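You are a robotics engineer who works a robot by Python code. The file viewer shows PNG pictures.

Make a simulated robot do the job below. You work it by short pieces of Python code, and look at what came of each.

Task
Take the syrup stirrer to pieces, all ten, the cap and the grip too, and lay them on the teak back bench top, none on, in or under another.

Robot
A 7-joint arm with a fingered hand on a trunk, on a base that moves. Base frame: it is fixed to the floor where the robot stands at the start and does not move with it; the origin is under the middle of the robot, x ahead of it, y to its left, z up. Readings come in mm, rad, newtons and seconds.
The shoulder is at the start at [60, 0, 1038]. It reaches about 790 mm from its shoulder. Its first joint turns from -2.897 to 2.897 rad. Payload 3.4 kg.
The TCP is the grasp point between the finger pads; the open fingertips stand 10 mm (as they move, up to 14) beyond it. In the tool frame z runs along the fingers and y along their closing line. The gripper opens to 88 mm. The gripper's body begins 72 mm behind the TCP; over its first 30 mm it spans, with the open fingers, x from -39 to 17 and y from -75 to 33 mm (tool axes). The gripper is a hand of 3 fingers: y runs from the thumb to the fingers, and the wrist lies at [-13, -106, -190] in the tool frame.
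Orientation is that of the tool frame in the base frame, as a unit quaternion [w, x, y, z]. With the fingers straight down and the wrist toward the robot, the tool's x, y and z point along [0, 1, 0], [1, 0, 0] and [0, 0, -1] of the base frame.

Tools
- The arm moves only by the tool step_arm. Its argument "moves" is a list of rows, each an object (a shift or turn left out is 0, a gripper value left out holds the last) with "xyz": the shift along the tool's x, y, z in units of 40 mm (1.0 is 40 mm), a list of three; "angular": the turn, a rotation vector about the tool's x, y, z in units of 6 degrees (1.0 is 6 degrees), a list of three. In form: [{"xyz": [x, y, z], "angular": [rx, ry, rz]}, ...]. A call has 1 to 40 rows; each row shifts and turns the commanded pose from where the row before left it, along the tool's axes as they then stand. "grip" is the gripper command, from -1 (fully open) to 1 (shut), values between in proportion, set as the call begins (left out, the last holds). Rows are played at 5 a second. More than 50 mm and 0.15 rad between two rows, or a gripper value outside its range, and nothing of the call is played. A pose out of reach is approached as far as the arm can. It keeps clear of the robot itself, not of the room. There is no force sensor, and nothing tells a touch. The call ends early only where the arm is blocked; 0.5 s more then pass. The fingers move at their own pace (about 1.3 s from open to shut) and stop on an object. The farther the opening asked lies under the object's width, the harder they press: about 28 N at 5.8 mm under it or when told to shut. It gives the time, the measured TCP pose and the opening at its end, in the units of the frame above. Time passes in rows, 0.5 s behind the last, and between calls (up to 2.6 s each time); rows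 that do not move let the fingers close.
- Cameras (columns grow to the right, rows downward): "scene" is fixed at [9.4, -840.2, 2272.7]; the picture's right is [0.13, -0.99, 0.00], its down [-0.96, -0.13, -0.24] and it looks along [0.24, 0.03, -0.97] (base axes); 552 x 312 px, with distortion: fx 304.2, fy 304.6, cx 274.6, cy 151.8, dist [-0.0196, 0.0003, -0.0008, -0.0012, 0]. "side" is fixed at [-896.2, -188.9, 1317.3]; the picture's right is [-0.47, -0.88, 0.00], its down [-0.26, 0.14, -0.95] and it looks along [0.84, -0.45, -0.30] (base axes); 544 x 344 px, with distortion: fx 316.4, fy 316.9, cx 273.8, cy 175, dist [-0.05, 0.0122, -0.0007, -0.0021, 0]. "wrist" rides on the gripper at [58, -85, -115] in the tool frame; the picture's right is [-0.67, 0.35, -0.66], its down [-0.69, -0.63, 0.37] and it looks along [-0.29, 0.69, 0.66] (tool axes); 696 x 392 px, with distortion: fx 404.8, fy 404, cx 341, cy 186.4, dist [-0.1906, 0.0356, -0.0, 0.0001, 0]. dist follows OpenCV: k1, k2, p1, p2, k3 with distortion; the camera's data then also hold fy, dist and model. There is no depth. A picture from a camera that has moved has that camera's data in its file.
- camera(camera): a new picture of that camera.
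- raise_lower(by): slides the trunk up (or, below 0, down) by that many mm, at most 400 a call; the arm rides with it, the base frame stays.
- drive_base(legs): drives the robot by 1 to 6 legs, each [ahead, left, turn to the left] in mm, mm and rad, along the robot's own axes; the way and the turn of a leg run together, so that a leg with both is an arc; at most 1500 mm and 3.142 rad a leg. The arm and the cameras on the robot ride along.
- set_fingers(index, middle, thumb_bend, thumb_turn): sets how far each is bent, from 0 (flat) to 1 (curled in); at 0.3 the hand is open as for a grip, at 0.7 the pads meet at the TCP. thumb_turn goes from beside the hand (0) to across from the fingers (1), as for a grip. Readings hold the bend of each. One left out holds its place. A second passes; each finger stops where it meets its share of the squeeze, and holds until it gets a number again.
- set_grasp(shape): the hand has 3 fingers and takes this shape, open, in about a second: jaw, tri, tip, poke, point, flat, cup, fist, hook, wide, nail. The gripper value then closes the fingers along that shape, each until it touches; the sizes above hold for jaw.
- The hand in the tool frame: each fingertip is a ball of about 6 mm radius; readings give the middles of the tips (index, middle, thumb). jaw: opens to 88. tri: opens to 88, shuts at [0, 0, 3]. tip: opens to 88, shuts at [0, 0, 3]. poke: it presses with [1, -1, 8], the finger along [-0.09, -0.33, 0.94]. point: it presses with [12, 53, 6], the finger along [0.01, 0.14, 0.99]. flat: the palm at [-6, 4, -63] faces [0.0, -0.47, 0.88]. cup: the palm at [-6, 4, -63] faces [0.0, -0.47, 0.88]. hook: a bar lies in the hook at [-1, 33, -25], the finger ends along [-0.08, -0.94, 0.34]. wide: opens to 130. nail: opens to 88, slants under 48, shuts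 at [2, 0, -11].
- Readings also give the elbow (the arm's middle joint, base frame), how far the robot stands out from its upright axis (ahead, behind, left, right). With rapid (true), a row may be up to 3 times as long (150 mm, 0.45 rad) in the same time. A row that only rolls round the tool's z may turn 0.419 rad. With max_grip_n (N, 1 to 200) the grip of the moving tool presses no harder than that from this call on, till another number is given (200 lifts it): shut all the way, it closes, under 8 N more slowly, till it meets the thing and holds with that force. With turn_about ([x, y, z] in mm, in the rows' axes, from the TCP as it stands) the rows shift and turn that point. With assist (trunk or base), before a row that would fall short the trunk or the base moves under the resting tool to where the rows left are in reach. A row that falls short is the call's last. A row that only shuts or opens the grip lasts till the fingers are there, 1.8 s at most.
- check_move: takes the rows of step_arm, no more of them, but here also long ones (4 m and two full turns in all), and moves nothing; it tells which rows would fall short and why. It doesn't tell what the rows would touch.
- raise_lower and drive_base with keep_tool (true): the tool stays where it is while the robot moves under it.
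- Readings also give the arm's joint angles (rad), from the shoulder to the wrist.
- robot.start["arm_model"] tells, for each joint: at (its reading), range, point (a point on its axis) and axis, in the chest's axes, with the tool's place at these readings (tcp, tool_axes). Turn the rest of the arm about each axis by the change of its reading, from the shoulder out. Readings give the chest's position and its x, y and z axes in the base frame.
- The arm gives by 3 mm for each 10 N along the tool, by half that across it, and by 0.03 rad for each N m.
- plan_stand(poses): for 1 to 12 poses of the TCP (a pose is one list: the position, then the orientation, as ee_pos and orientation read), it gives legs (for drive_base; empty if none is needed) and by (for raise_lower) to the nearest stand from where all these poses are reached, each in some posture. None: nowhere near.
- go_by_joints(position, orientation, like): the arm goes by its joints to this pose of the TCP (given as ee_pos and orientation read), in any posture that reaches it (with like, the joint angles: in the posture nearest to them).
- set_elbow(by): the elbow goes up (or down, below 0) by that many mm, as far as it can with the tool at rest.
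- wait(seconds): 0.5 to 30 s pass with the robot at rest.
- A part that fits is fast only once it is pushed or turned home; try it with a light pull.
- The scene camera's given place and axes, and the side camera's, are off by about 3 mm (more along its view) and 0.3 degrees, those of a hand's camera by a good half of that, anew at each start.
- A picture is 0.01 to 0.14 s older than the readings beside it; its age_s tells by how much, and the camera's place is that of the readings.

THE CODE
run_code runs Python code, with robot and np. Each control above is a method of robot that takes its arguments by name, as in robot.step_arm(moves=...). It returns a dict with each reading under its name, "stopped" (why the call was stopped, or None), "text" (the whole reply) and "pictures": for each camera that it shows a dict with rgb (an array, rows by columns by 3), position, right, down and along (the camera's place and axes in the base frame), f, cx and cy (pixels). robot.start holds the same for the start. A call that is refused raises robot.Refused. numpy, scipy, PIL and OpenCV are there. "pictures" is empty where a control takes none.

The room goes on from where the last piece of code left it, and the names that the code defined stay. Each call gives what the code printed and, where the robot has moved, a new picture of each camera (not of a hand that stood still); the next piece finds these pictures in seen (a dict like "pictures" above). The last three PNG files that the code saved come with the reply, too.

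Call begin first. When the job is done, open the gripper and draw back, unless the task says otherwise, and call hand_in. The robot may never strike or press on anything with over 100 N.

Request:
begin()

```text
The code runs in /workdir/runs/start0.
time_s: 0.0
ee_pos: [99.8, -346.8, 1134.3]
orientation: [0.001, 0.707, 0.707, 0.0]
gripper_width: 87.6
shape: jaw
bend: [0.3, 0.3, 0.3, 0.97]
fingertips: [[5.4, 48.6, 2.2], [-8.8, 49.9, 2.8], [-0.2, -49.8, 0.4]]
joint angles: [2.018, 0.08, 0.286, 1.511, 0.616, 1.653, -1.712]
elbow: [46.1, -51.7, 1292.6]
trunk travel left (down, up): [-511.0, 79.0]
robot x, y, heading: [0.9, 1.1, -0.003]
stands out: [245.0, 245.0, 237.0, 399.0]
chest position: [-0.8, 0.3, 1037.9]
chest axes: [[1.0, 0.0, 0.001], [0.0, 1.0, 0.0], [-0.001, 0.0, 1.0]]
at 0 s; pictures: scene, wrist, side
```

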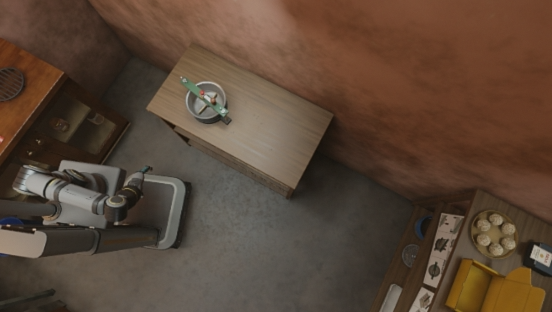

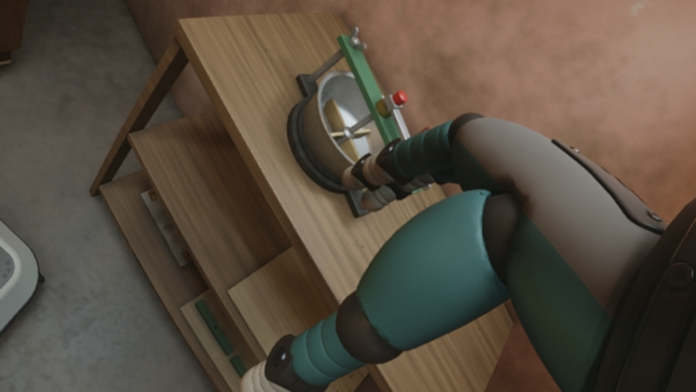

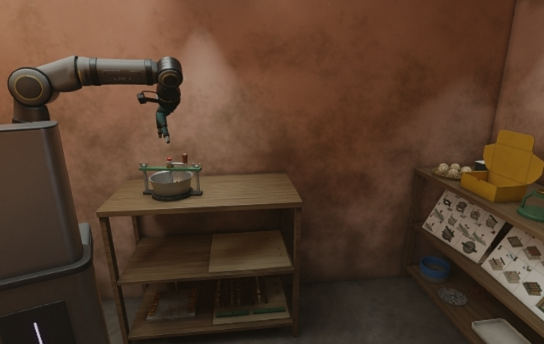

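```python
import cv2, json
from PIL import Image
s=robot.start
print(s.keys())
for k,v in s.items():
    if k not in('pictures','text'): print(k,v)
for k,p in s['pictures'].items():
    print(k,{a:b for a,b in p.items() if a!='rgb'})
def crop(p,x0,y0,x1,y1,sc,name):
    im=Image.fromarray(p['rgb']).crop((x0,y0,x1,y1)).resize((int((x1-x0)*sc),int((y1-y0)*sc)),Image.BICUBIC); im.save(name)
P=s['pictures']
crop(P['scene'],140,30,340,210,5,'a.png')
crop(P['side'],120,130,220,215,10,'b.png')
crop(P['wrist'],260,10,460,230,5,'c.png')
```

```text
dict_keys(['stopped', 'text', 'time_s', 'ee_pos', 'orientation', 'gripper_width', 'shape', 'bend', 'fingertips', 'joint angles', 'elbow', 'trunk travel left (down, up)', 'robot x, y, heading', 'stands out', 'chest position', 'chest axes', 'pictures', 'arm_model'])
stopped None
time_s 0.0
ee_pos [99.8, -346.8, 1134.3]
orientation [0.001, 0.707, 0.707, 0.0]
gripper_width 87.6
shape jaw
bend [0.3, 0.3, 0.3, 0.97]
fingertips [[5.4, 48.6, 2.2], [-8.8, 49.9, 2.8], [-0.2, -49.8, 0.4]]
joint angles [2.018, 0.08, 0.286, 1.511, 0.616, 1.653, -1.712]
elbow [46.1, -51.7, 1292.6]
trunk travel left (down, up) [-511.0, 79.0]
robot x, y, heading [0.9, 1.1, -0.003]
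stands out [245.0, 245.0, 237.0, 399.0]
chest position [-0.8, 0.3, 1037.9]
chest axes [[1.0, 0.0, 0.001], [0.0, 1.0, 0.0], [-0.001, 0.0, 1.0]]
arm_model {'at': [2.0183, 0.08046, 0.28536, 1.51198, 0.61575, 1.65352, -1.71199], 'range': [[-2.86234, 2.86234], [-1.46608, 2.05949], [-2.56563, 2.56563], [0.03491, 2.56563], [-2.86234, 2.86234], [-2.00713, 2.00713], [-3.00197, 3.00197]], 'point': [[60.9, 0.0, -153.2], [61.0, 0.0, 0.3], [58.4, -5.7, 78.2], [46.7, -52.6, 257.2], [29.8, -151.2, 289.6], [-4.3, -359.6, 285.8], [37.7, -359.6, 229.8]], 'axis': [[-0.001, 0.0, -1.0], [0.9016, -0.4327, -0.0009], [-0.0338, -0.0725, 0.9968], [0.9865, -0.1621, 0.0217], [-0.1618, -0.9867, -0.0182], [0.7913, -0.1407, 0.5951], [0.601, -0.0001, -0.7992]], 'slides': [False, False, False, False, False, False, False], 'tcp': [101.4, -346.9, 95.9], 'tool_axes': [[0.0, 1.0, -0.0001], [1.0, 0.0, -0.001], [-0.001, -0.0001, -1.0]]}
scene {'position': array([   9.4, -840.2, 2272.7]), 'right': array([ 0.1331, -0.9911,  0.    ]), 'down': array([-0.9619, -0.1292, -0.2409]), 'along': array([ 0.2388,  0.0321, -0.9705]), 'f': 304.2, 'cx': 274.6, 'cy': 151.8, 'fy': 304.6, 'dist': array([-0.0196,  0.0003, -0.0008, -0.0012,  0.    ]), 'model': 'radial', 'age_s': 0.109}
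wrist {'position': array([  14.4, -288.9, 1249. ]), 'right': array([ 0.3474, -0.669 ,  0.657 ]), 'down': array([-0.6292, -0.6858, -0.3657]), 'along': array([ 0.6952, -0.2863, -0.6593]), 'f': 404.8, 'cx': 341.0, 'cy': 186.4, 'fy': 404.0, 'dist': array([-1.906e-01,  3.560e-02, -0.000e+00,  1.000e-04,  0.000e+00]), 'model': 'radial', 'age_s': 0.031}
side {'position': array([-896.2, -188.9, 1317.3]), 'right': array([-0.4733, -0.8809,  0.    ]), 'down': array([-0.2612,  0.1404, -0.955 ]), 'along': array([ 0.8413, -0.452 , -0.2966]), 'f': 316.4, 'cx': 273.8, 'cy': 175.0, 'fy': 316.9, 'dist': array([-0.05  ,  0.0122, -0.0007, -0.0021,  0.    ]), 'model': 'radial', 'age_s': 0.089}
at 0 s; pictures: a.png, b.png, c.png
```

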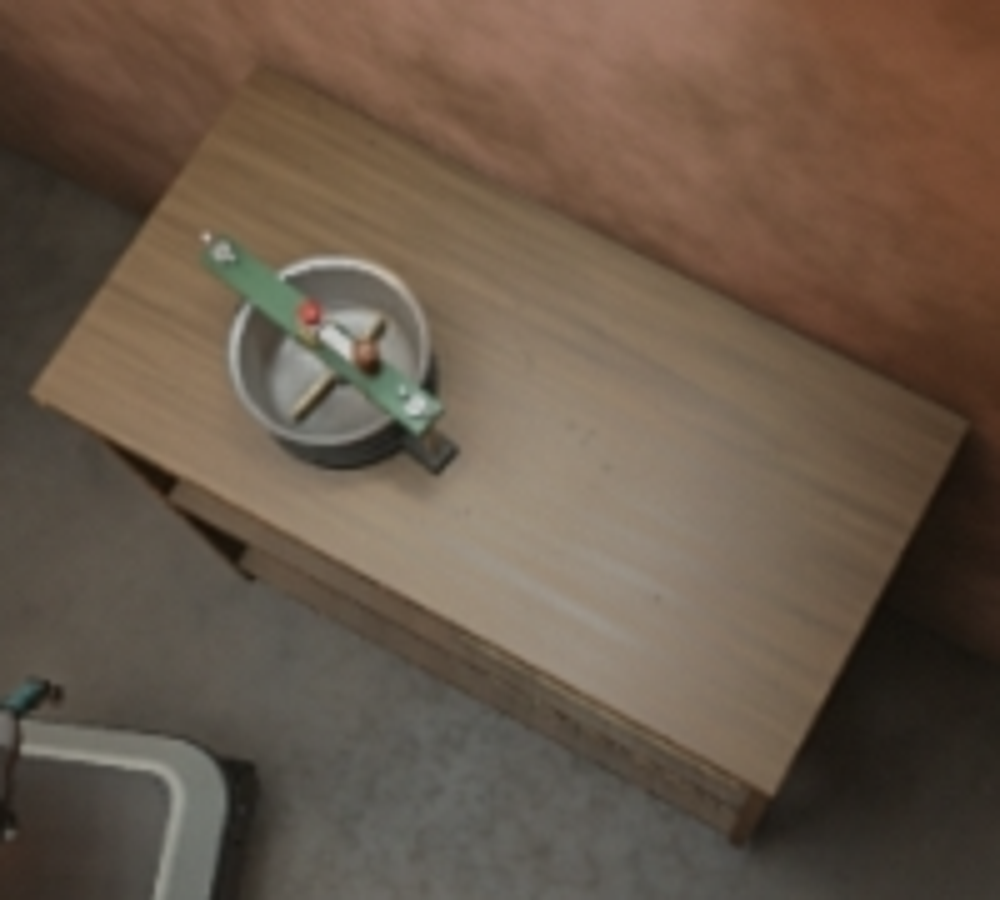

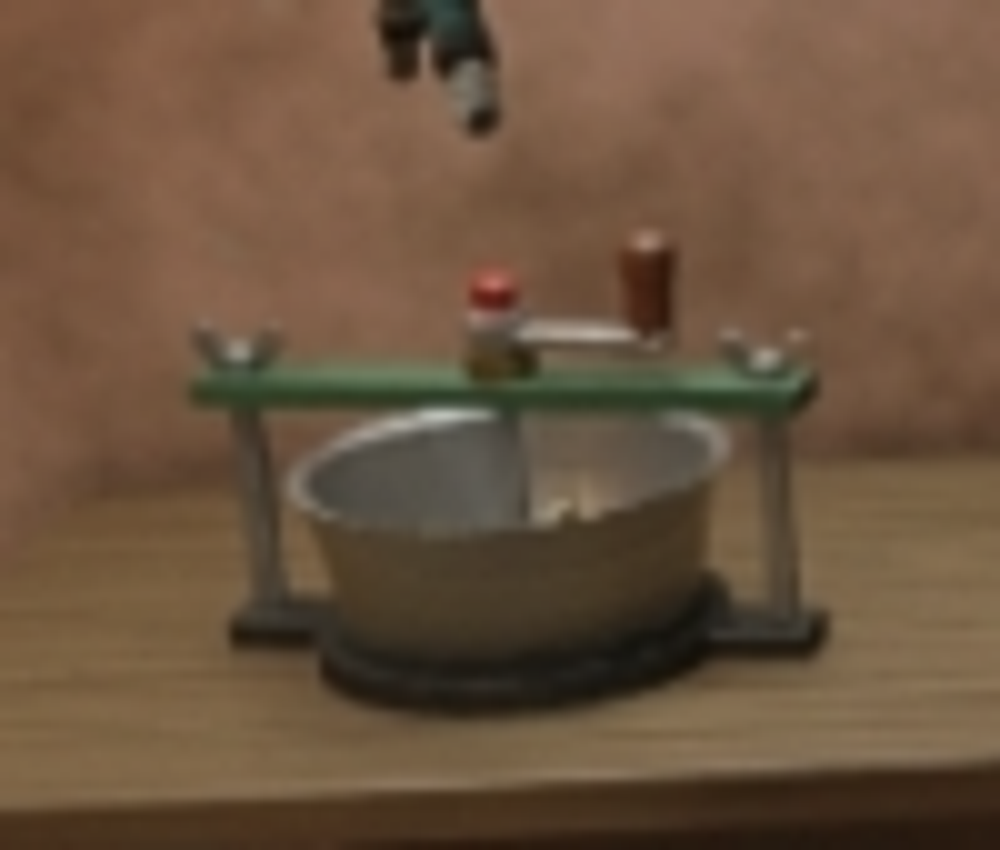

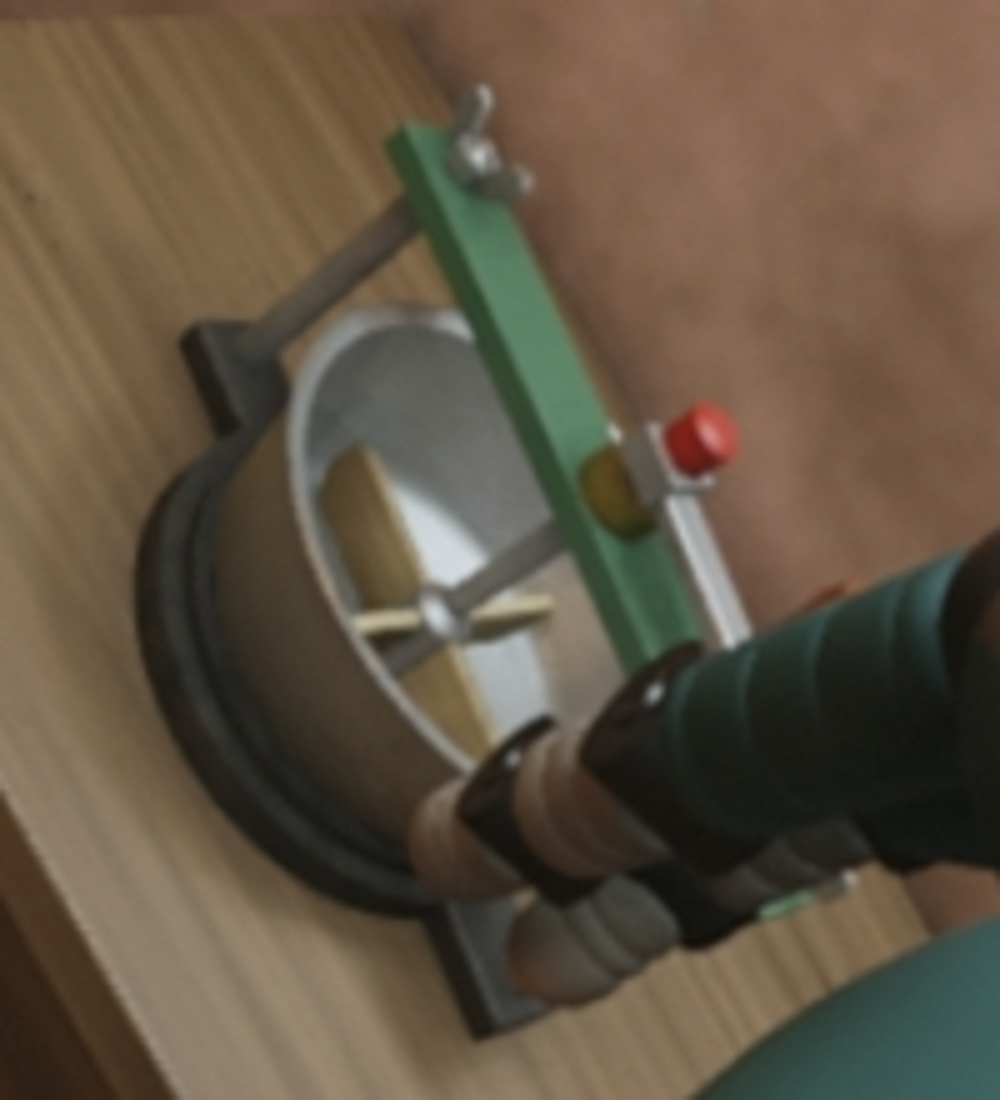

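```python
crop(P['scene'],0,0,552,312,3,'a.png')
crop(P['side'],0,0,544,344,3,'b.png')
crop(P['side'],410,120,544,344,6,'c.png')
```

```text
at 0 s; pictures: a.png, b.png, c.png
```

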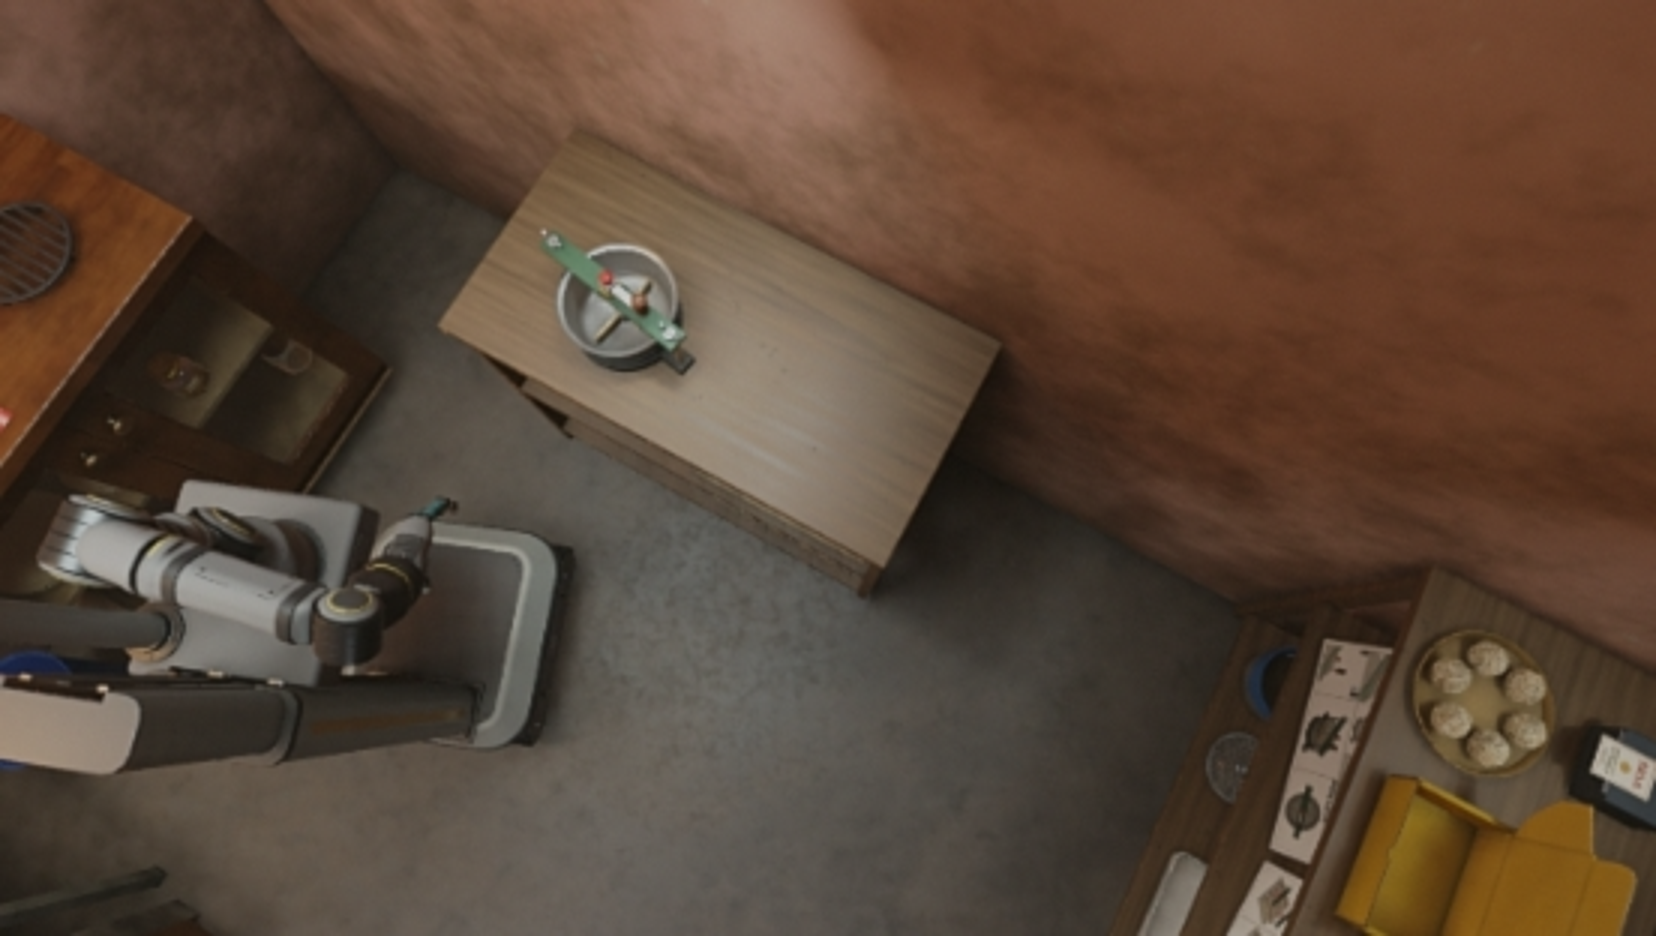

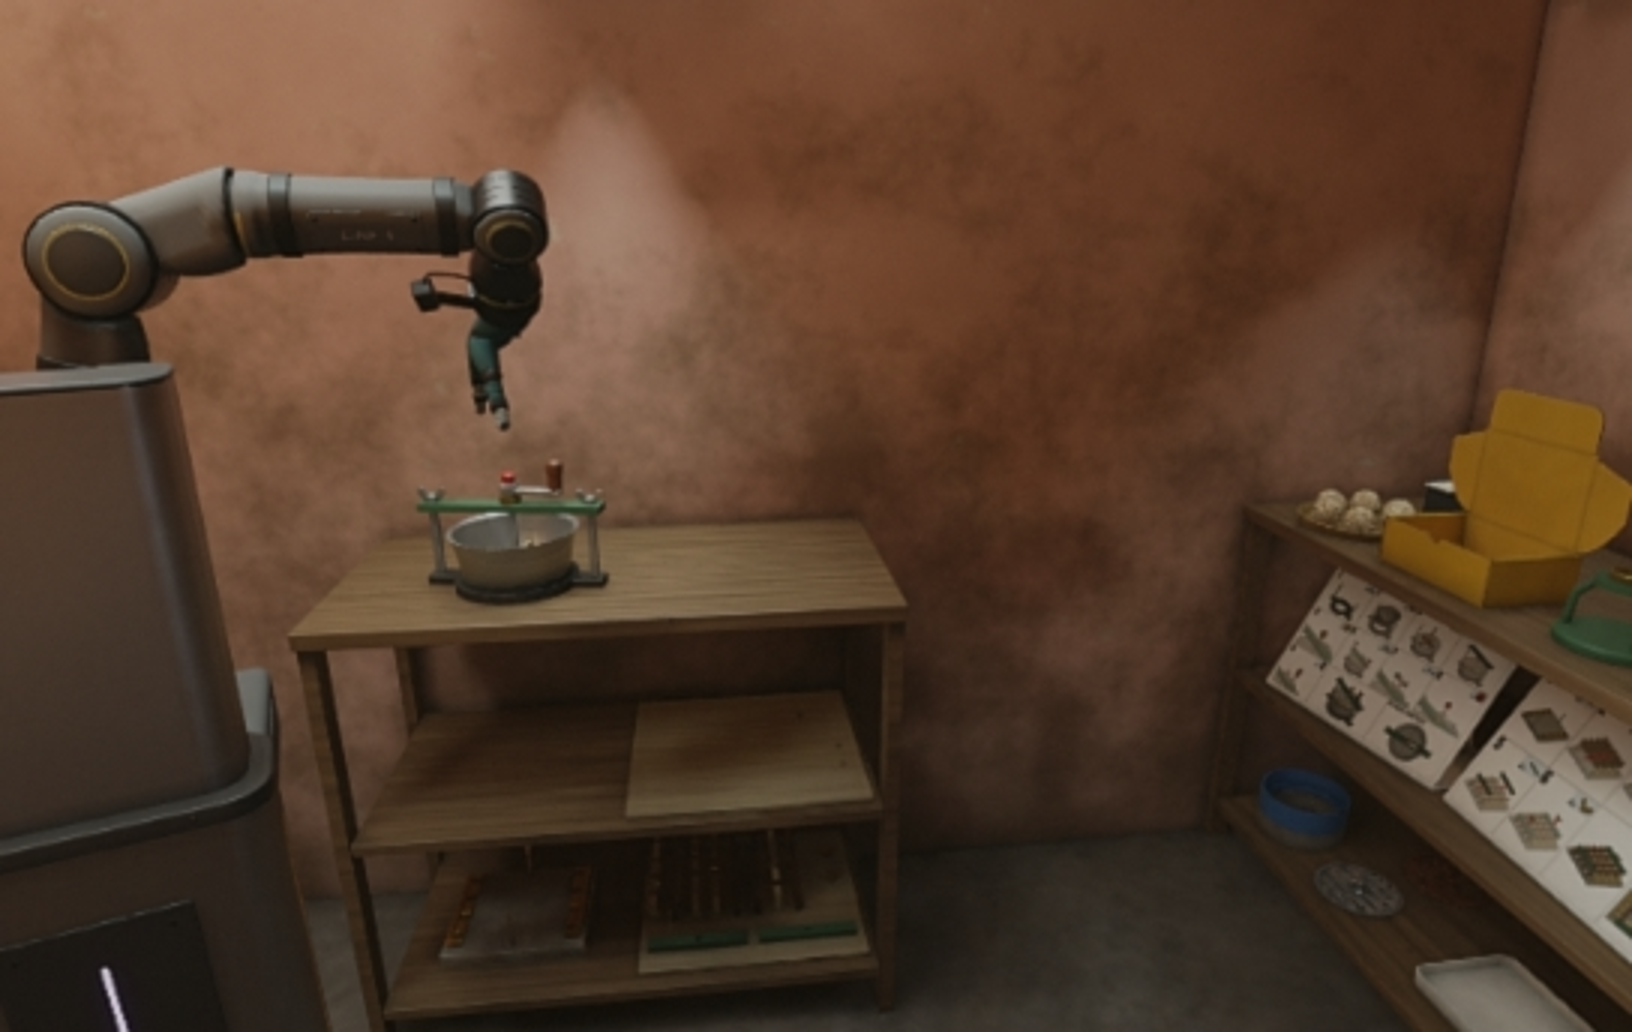

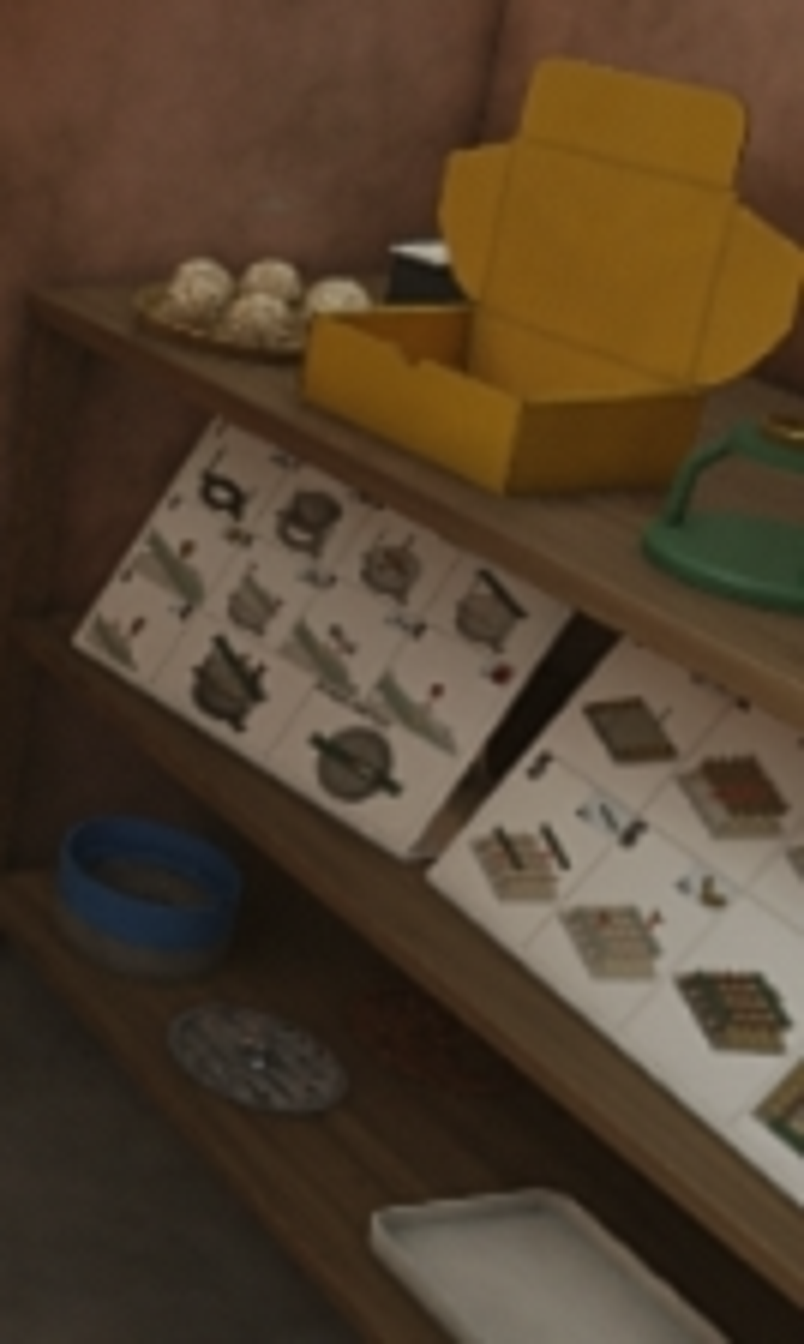

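```python
from scipy.spatial.transform import Rotation as Rot
np.set_printoptions(precision=1,suppress=True,linewidth=160)
def K(p): return np.array([[p['f'],0,p['cx']],[0,p.get('fy',p['f']),p['cy']],[0,0,1.]])
def Rc(p):
    M=np.array([p['right'],p['down'],p['along']],float); U,_,V=np.linalg.svd(M); return U@V
def ray(p,u,v):
    x=cv2.undistortPointsIter(np.array([[[u,v]]],float),K(p),np.array(p['dist'],float),None,None,(3,50,1e-9))[0,0]
    d=Rc(p).T@np.array([x[0],x[1],1]); return np.array(p['position'],float),d/np.linalg.norm(d)
def proj(p,X):
    X=np.atleast_2d(np.array(X,float)); c=(X-p['position'])@Rc(p).T
    uv,_=cv2.projectPoints(c,np.zeros(3),np.zeros(3),K(p),np.array(p['dist'],float)); return uv[:,0]
def onz(p,u,v,z):
    o,d=ray(p,u,v); return o+d*(z-o[2])/d[2]
def tri(*obs):
    A=np.zeros((3,3));b=np.zeros(3);L=[]
    for p,u,v in obs:
        o,d=ray(p,u,v); M=np.eye(3)-np.outer(d,d); A+=M;b+=M@o;L.append((o,M))
    X=np.linalg.solve(A,b); return X,[round(float(np.linalg.norm(M@(X-o))),1) for o,M in L]
sc,sd,wr=P['scene'],P['side'],P['wrist']
f3=lambda x,y:((x+.5)/3-.5,(y+.5)/3-.5)
for n,a,b in [('FL',(441,326),(289,637)),('FR',(884,567),(907,607)),('BR',(1002,345),(858,519)),('BL',(577,130),(390,541)),('shelfL',(1432,568),(1243,507)),('cap',(607,277),(507,476)),('grip',(641,301),(555,463))]:
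    print(n,tri((sc,*f3(*a)),(sd,*f3(*b))))
print('sheet',tri((sc,*f3(1325,638)),(sd,*f3(1267,682))),tri((sc,*f3(1270,848)),(sd,*f3(1437,790))))
print('cap',tri((sc,*f3(607,277)),(sd,*f3(507,476)),(wr,260+712/5,10+437/5)))
for n,a in [('floor',(865,598)),('cab',(390,370)),('cab2',(305,493)),('corner',(400,170)),('shelf',(1238,605)),('shelf2',(1110,935))]:
    print(n,onz(sc,*f3(*a),0))
```

```text
FL (array([517.8, -99.4, 782.7]), [4.0, 4.0])
FR (array([ 201.4, -915.7,  784.7]), [5.1, 5.1])
BR (array([  609.3, -1071.4,   790.2]), [3.5, 3.5])
BL (array([ 928.6, -261.2,  781.2]), [7.5, 7.5])
shelfL (array([  317.9, -1810.5,   786.4]), [3.6, 3.6])
cap (array([ 570.2, -425.9,  962.2]), [3.1, 3.1])
grip (array([ 529. , -491.4,  983.7]), [3.0, 3.0])
sheet (array([  219.1, -1825.6,   432.5]), [8.3, 8.3]) (array([ -191.2, -1724.5,   435.1]), [10.6, 10.6])
cap (array([ 567.2, -428.7,  959.9]), [7.6, 1.6, 8.7])
floor [ 224.6 -911.6    0. ]
cab [647.9 401.5   0. ]
cab2 [296.1 536.6   0. ]
corner [1226.6  520.8    0. ]
shelf [  328.7 -1832.      0. ]
shelf2 [ -462.2 -1563.1     0. ]
at 0 s; pictures: none, as the robot has not moved
```

```python
def q2R(q): return Rot.from_quat([q[1],q[2],q[3],q[0]]).as_matrix()
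def R2q(R):
    x,y,z,w=Rot.from_matrix(R).as_quat(); return [float(w),float(x),float(y),float(z)]
S={'r':robot.start}
def upd(r):
    S['r']=r; return r
def pose(): return np.array(S['r']['ee_pos'],float),q2R(S['r']['orientation'])
def st(r=None):
    r=r or S['r']
    print('t',r['time_s'],'pos',r['ee_pos'],'q',r['orientation'],'w',r['gripper_width'],'J',r['joint angles'],'base',r['robot x, y, heading'],'trunk',r['trunk travel left (down, up)'],'stopped',r['stopped'])
# camera in tool frame
p0,R0=pose()
CAMt=R0.T@(wr['position']-p0); CAMR=Rc(wr)@R0
print(CAMt,np.round(CAMR,3).tolist())
CAMt=np.array([58,-85,-115.])
def rows_to(p0,R0,p1,R1,step=30,astep=0.12):
    rv=Rot.from_matrix(R0.T@R1).as_rotvec()
    n=max(1,int(np.ceil(max(np.linalg.norm(p1-p0)/step,np.linalg.norm(rv)/astep))))
    rows=[];R=R0.copy()
    for i in range(n):
        rows.append({'xyz':(R.T@(p1-p0)/n/40).tolist(),'angular':(rv/n/np.radians(6)).tolist()})
        R=R@Rot.from_rotvec(rv/n).as_matrix()
    return rows
def look_pose(campos,target,roll=0):
    a=np.array(target,float)-campos; a/=np.linalg.norm(a)
    r=np.cross(a,[0,0,1.]); r/=np.linalg.norm(r); d=np.cross(a,r)
    c,s=np.cos(roll),np.sin(roll); r,d=c*r+s*d,-s*r+c*d
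    R=np.array([r,d,a]).T@CAMR
    return np.array(campos)-R@CAMt,R
for n,a in [('o1',(160,875)),('o2',(185,905)),('blue',(30,660))]:
    print(n,onz(sc,*f3(*a),0),onz(sc,*f3(*a),400))
print(tri((sc,*f3(1303,810)),(sd,*f3(1406,743))),tri((sc,*f3(1325,735)),(sd,*f3(1345,702))))
for roll in (0,0.8,1.57,-0.8,3.14):
    p,R=look_pose(np.array([200,-1480,760.]),[60,-1850,560],roll)
    print(roll,p,np.round(R,2).T.tolist(),robot.plan_stand(poses=[p.tolist()+R2q(R)])['text'])
```

```text
[  57.7  -85.2 -114.9] [[-0.67, 0.348, -0.656], [-0.685, -0.63, 0.366], [-0.285, 0.694, 0.661]]
o1 [-634.6  635.8    0. ] [-521.3  376.1  400. ]
o2 [-688.8  558.6    0. ] [-565.9  312.4  400. ]
blue [-205.1 1105.1    0. ] [-167.4  762.8  400. ]
(array([ -109.6, -1764.9,   471.8]), [7.0, 7.0]) (array([   32.3, -1801.4,   477.8]), [6.3, 6.3])
0 [  163.1 -1597.    666.4] [[0.61, -0.29, 0.74], [-0.65, -0.72, 0.25], [0.46, -0.63, -0.62]] legs: [[-75.0, -975.0, 0.0]]
by: -200.0
0.8 [  178.  -1609.2   678.5] [[-0.09, -0.16, 0.98], [-0.9, -0.41, -0.14], [0.43, -0.9, -0.11]] legs: [[-75.0, -1050.0, 0.0]]
by: -200.0
1.57 [  177.5 -1619.4   697.8] [[-0.66, 0.2, 0.73], [-0.75, -0.21, -0.62], [0.03, -0.96, 0.29]] legs: [[0.0, -1200.0, 0.0]]
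by: 0.0
-0.8 [  141.6 -1590.6   669.6] [[0.99, -0.1, 0.13], [-0.13, -0.94, 0.3], [0.09, -0.31, -0.95]] legs: [[-75.0, -1050.0, 0.0]]
by: 0.0
3.14 [  141.2 -1616.    716.9] [[-0.43, 0.76, -0.48], [0.21, -0.44, -0.88], [-0.88, -0.47, 0.03]] legs: [[0.0, -1200.0, 0.0]]
by: 0.0
at 0 s; pictures: scene, wrist, side
```

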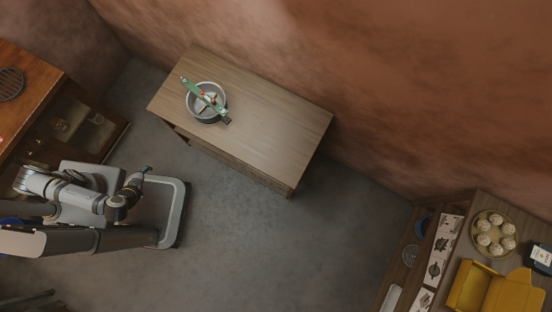

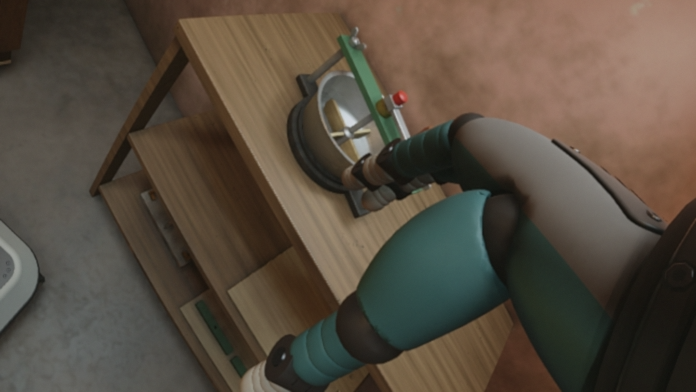

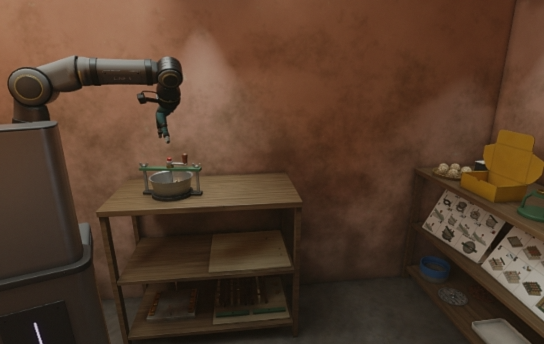

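```python
r=upd(robot.drive_base(legs=[[-200,-400,0],[0,-620,0]]));st()
p,R=look_pose(np.array([110,-1470,830.]),[-40,-1850,540],-0.8)
print(p,R.T)
p0,R0=pose()
print(robot.check_move(moves=rows_to(p0,R0,p,R))['text'])
```

```text
t 5.9 pos [-98.9, -1365.1, 1134.6] q [0.001, 0.708, 0.707, 0.0] w 87.7 J [2.018, 0.08, 0.284, 1.511, 0.616, 1.655, -1.712] base [-196.9, -1017.5, -0.005] trunk [-511.0, 79.0] stopped None
[   55.5 -1566.    722.2] [[ 1.  -0.1  0.2]
 [-0.2 -1.   0.2]
 [ 0.1 -0.2 -1. ]]
every row is in reach
fingertips at the last pose, as now bent (base frame): [[53.0, -1615.0, 728.0], [39.0, -1614.0, 725.0], [64.0, -1517.0, 713.0]]
at 6 s; pictures: scene, wrist, side
```

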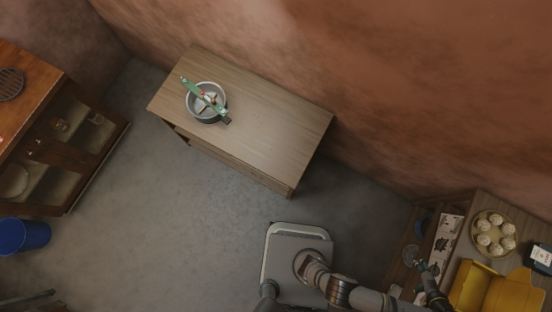

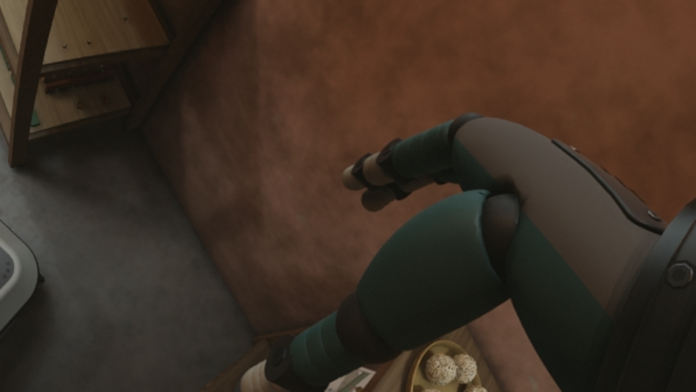

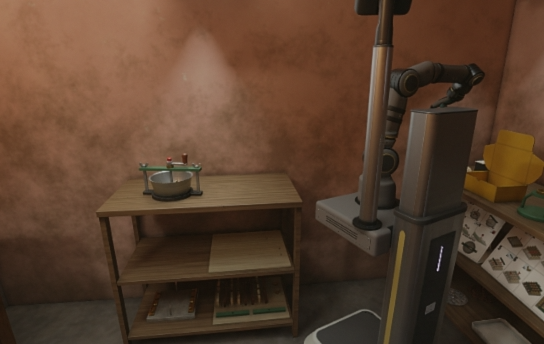

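```python
def look_px(campos,target,px,roll=0):
    campos=np.array(campos,float)
    p,R=look_pose(campos,target,roll)
    cam=dict(wr); cam.update(position=np.zeros(3),right=np.array([1.,0,0]),down=np.array([0,1.,0]),along=np.array([0,0,1.]))
    _,d=ray(cam,*px)
    ax=np.cross(d,[0,0,1.]); Q=Rot.from_rotvec(ax/np.linalg.norm(ax)*np.arccos(d[2])).as_matrix()
    Rcam=R@CAMR.T@Q
    R=Rcam@CAMR
    return campos-R@CAMt,R
def go(p,R=None,step=30,astep=0.12,grip=None,quiet=False,**kw):
    p0,R0=pose(); p=np.array(p,float); R=R0 if R is None else R
    rows=rows_to(p0,R0,p,R,step,astep)
    for i in range(0,len(rows),40):
        a=dict(moves=rows[i:i+40],**kw)
        if grip is not None:a['grip']=grip
        r=upd(robot.step_arm(**a))
        if r['stopped']: print('STOPPED',r['stopped']);break
    p1,R1=pose()
    if not quiet: print('at',p1,'err',p1-p,'aerr',round(float(np.degrees(Rot.from_matrix(R.T@R1).magnitude())),2),'w',r['gripper_width'],'J',r['joint angles'])
    return r
def chk(p,R):
    p0,R0=pose(); return robot.check_move(moves=rows_to(p0,R0,np.array(p,float),R,40,0.14)[:40])['text']
def cam(n='wrist'):
    r=robot.camera(camera=n); return r['pictures'][n]
p,R=look_px([90,-1470,830.],[-40,-1850,540],(200,160),-0.5)
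print(p,np.round(R.T,2).tolist()); print(chk(p,R))
```

```text
[    1.  -1554.6   736.5] [[0.86, -0.46, 0.21], [-0.51, -0.81, 0.3], [0.03, -0.37, -0.93]]
every row is in reach
fingertips at the last pose, as now bent (base frame): [[-20.0, -1597.0, 750.0], [-32.0, -1592.0, 746.0], [26.0, -1514.0, 720.0]]
at 6 s; pictures: scene, wrist, side
```

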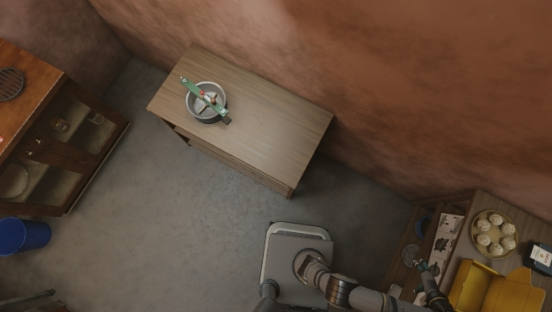

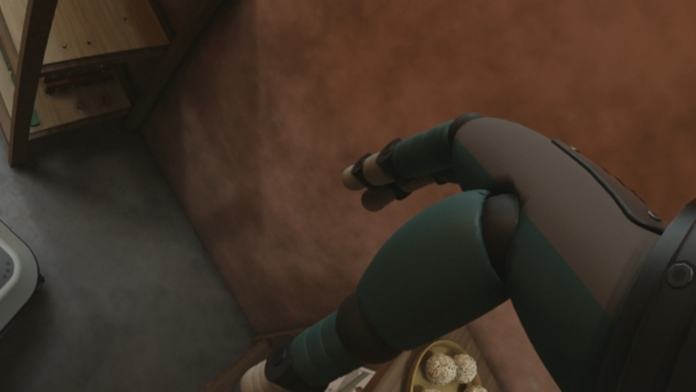

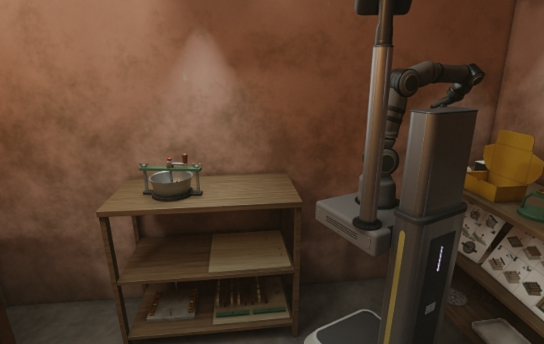

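```python
go(p,R); w=cam(); crop(w,0,0,450,392,3,'a.png')
```

```text
at [    1.6 -1554.6   736.7] err [ 0.6 -0.   0.2] aerr 0.26 w 87.5 J [0.367, 1.457, -0.977, 1.625, 2.876, 0.014, -1.155]
at 11 s; pictures: scene, wrist, side, a.png
```

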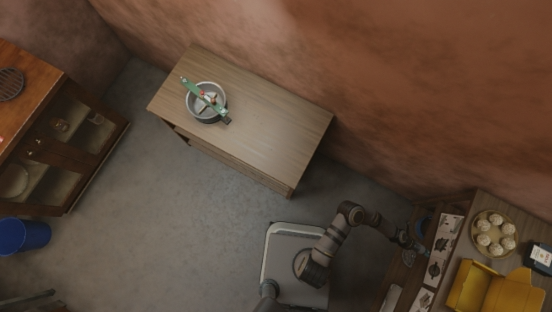

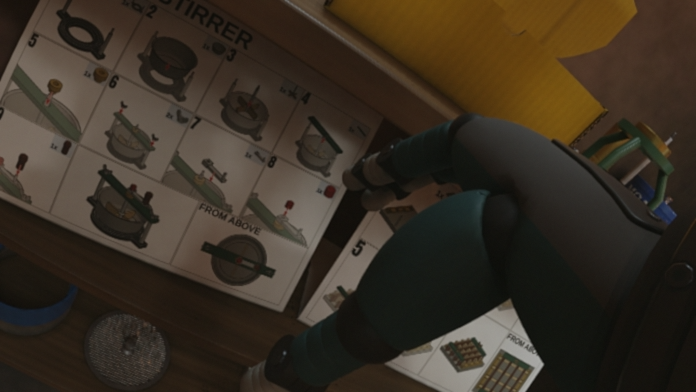

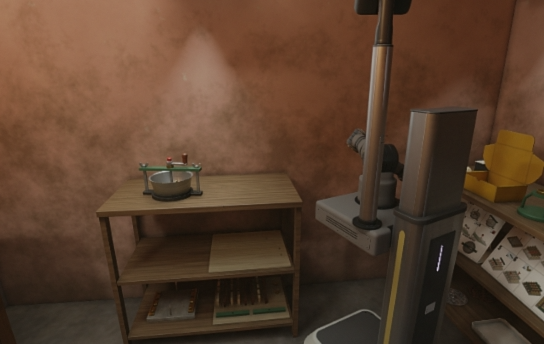

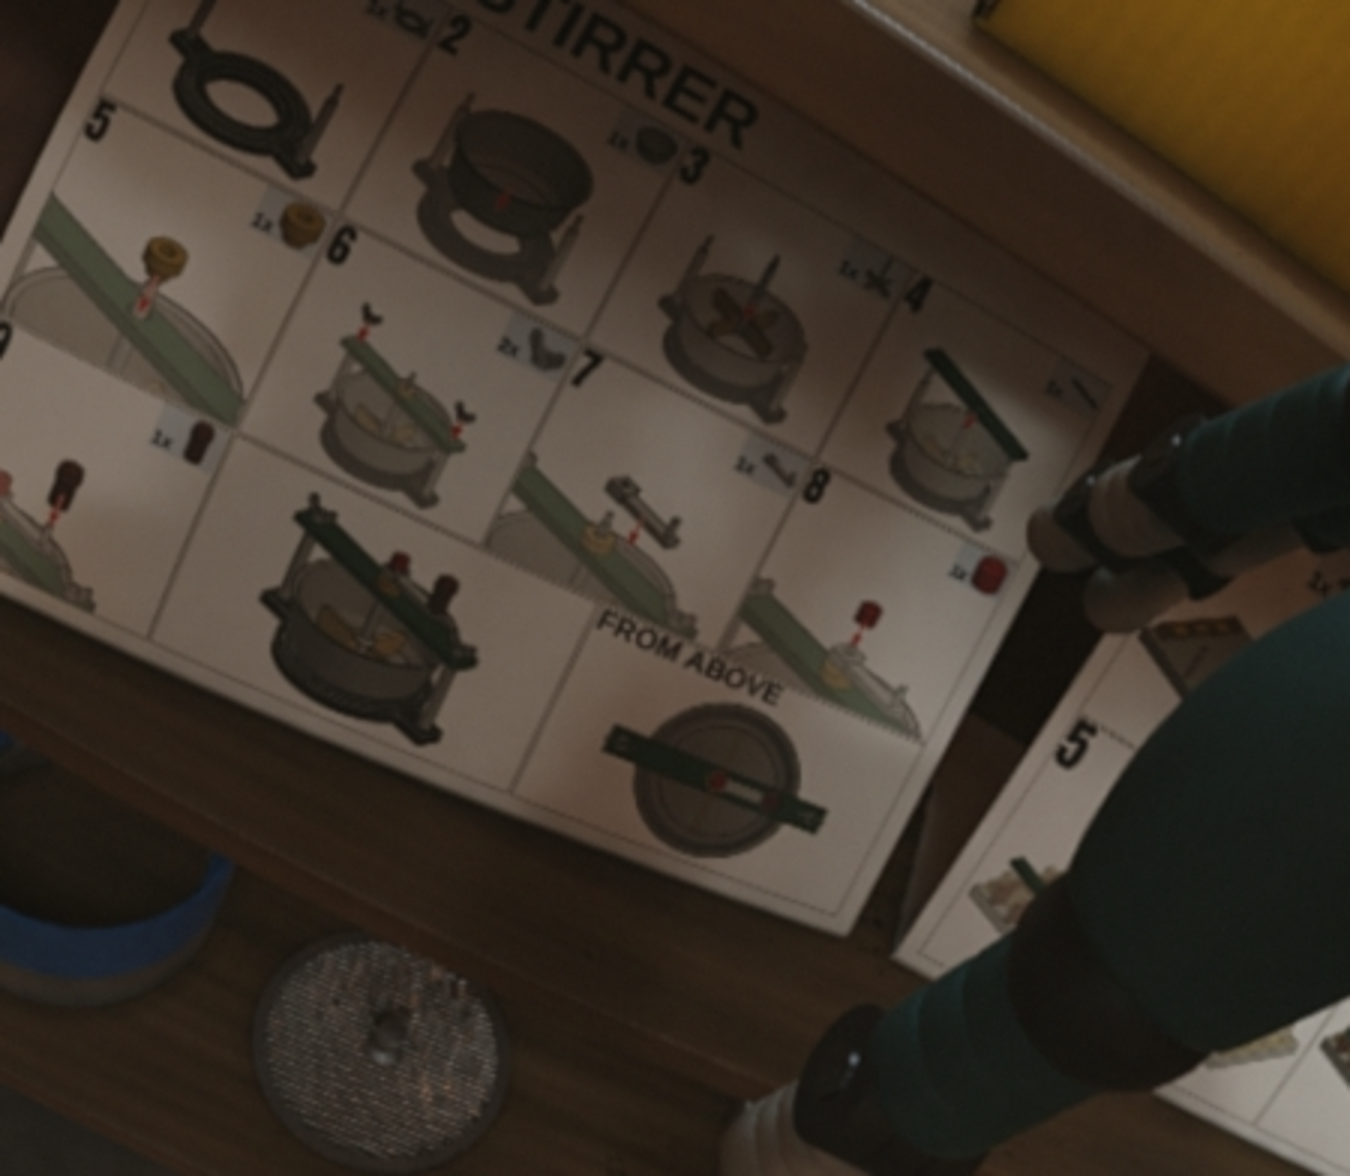

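```python
w1=w
BRc,_=tri((w,*f3(848,937)),(sd,*f3(1437,790)),(sc,*f3(1308,865)));print(BRc,_)
TRc,_=tri((w,*f3(1152,347)),(sd,*f3(1532,660)));print(TRc,_)
p2,R2=look_px([120,-1560,720.],[10,-1830,530],(190,170),-0.5)
print(p2,np.round(R2.T,2).tolist()); print(chk(p2,R2))
print('wrist',p2+R2@np.array([-13,-106,-190]))
def enh(a,g=0.7):
    a=a.astype(np.float32); a=a/np.percentile(a,99.5); return (np.clip(a,0,1)**g*255).astype(np.uint8)
ims=[w['rgb']]+[cam()['rgb'] for i in range(3)]
av=np.mean(ims,0)
Image.fromarray(enh(av[:320,:390])).resize((1560,1280),Image.LANCZOS).rotate(24,Image.BICUBIC).save('a.png')
```

```text
[ -198.1 -1757.5   429.9] [24.7, 10.8, 31.5]
[ -233.6 -1873.9   668.5] [11.0, 11.0]
[   22.5 -1645.2   636. ] [[0.84, -0.5, 0.22], [-0.54, -0.75, 0.38], [-0.02, -0.44, -0.9]]
every row is in reach
fingertips at the last pose, as now bent (base frame): [[-1.0, -1685.0, 653.0], [-13.0, -1680.0, 650.0], [49.0, -1608.0, 615.0]]
wrist [   73.5 -1476.4   764.1]
at 11 s; pictures: scene, wrist, side, a.png
```

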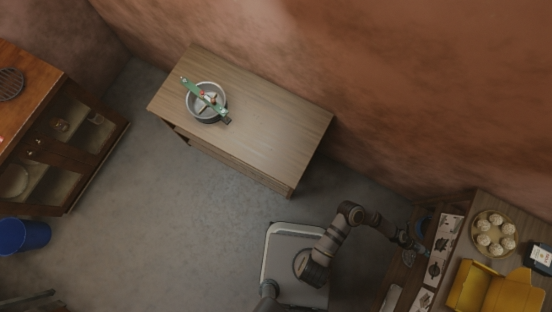

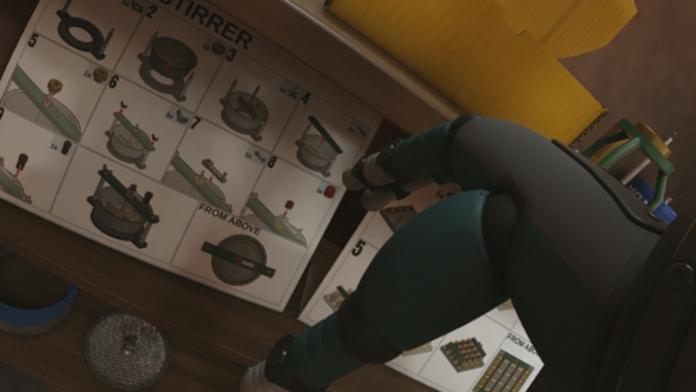

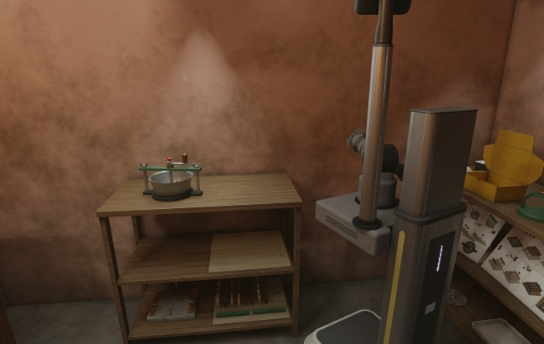

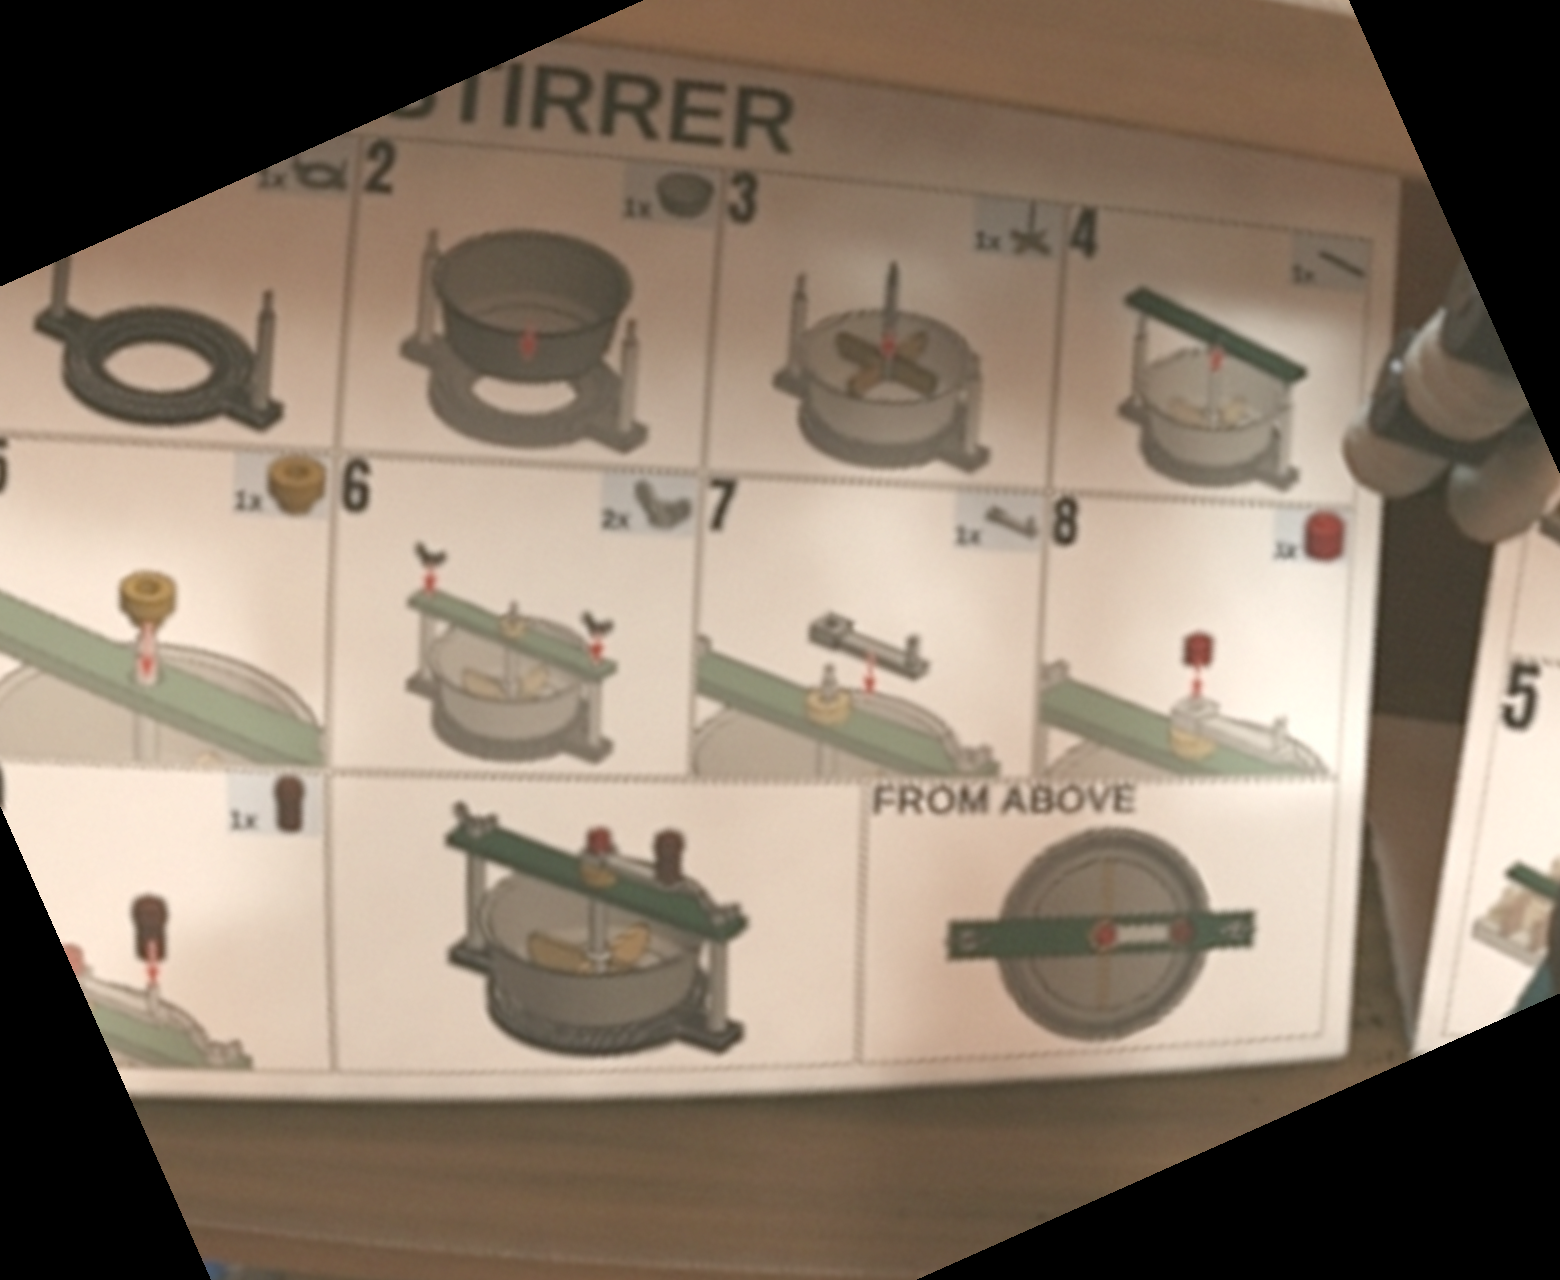

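```python
def Rdown(yaw,tilt=0):
    # tool y points at heading yaw, z down; tilt>0 leans the fingers toward +y
    y=np.array([np.cos(yaw),np.sin(yaw),0]); z=np.array([0,0,-1.]); R=np.array([np.cross(y,z),y,z]).T
    return R@Rot.from_rotvec([-tilt,0,0]).as_matrix()
go([-20,-1440,900]); go([-60,-1365,1134],Rdown(-0.3))
st()
r=upd(robot.drive_base(legs=[[0,500,0]]));st()
```

```text
at [  -19.4 -1439.1   899.6] err [ 0.6  0.9 -0.4] aerr 0.0 w 87.5 J [-0.171, 0.843, -1.328, 2.286, 2.334, -0.035, -0.965]
at [  -60.1 -1364.   1132.6] err [-0.1  1.  -1.4] aerr 0.52 w 87.5 J [-0.291, 0.166, -2.061, 1.677, 0.792, 1.491, -1.515]
t 17.0 pos [-60.1, -1364.0, 1132.6] q [0.003, 0.807, 0.591, 0.001] w 87.5 J [-0.291, 0.166, -2.061, 1.677, 0.792, 1.491, -1.515] base [-196.8, -1017.3, -0.005] trunk [-511.0, 79.0] stopped None
t 19.9 pos [-57.6, -869.3, 1132.9] q [0.002, 0.805, 0.593, 0.0] w 87.5 J [-0.291, 0.166, -2.061, 1.677, 0.792, 1.491, -1.515] base [-195.6, -524.3, -0.0] trunk [-512.0, 78.0] stopped None
at 20 s; pictures: scene, wrist, side
```

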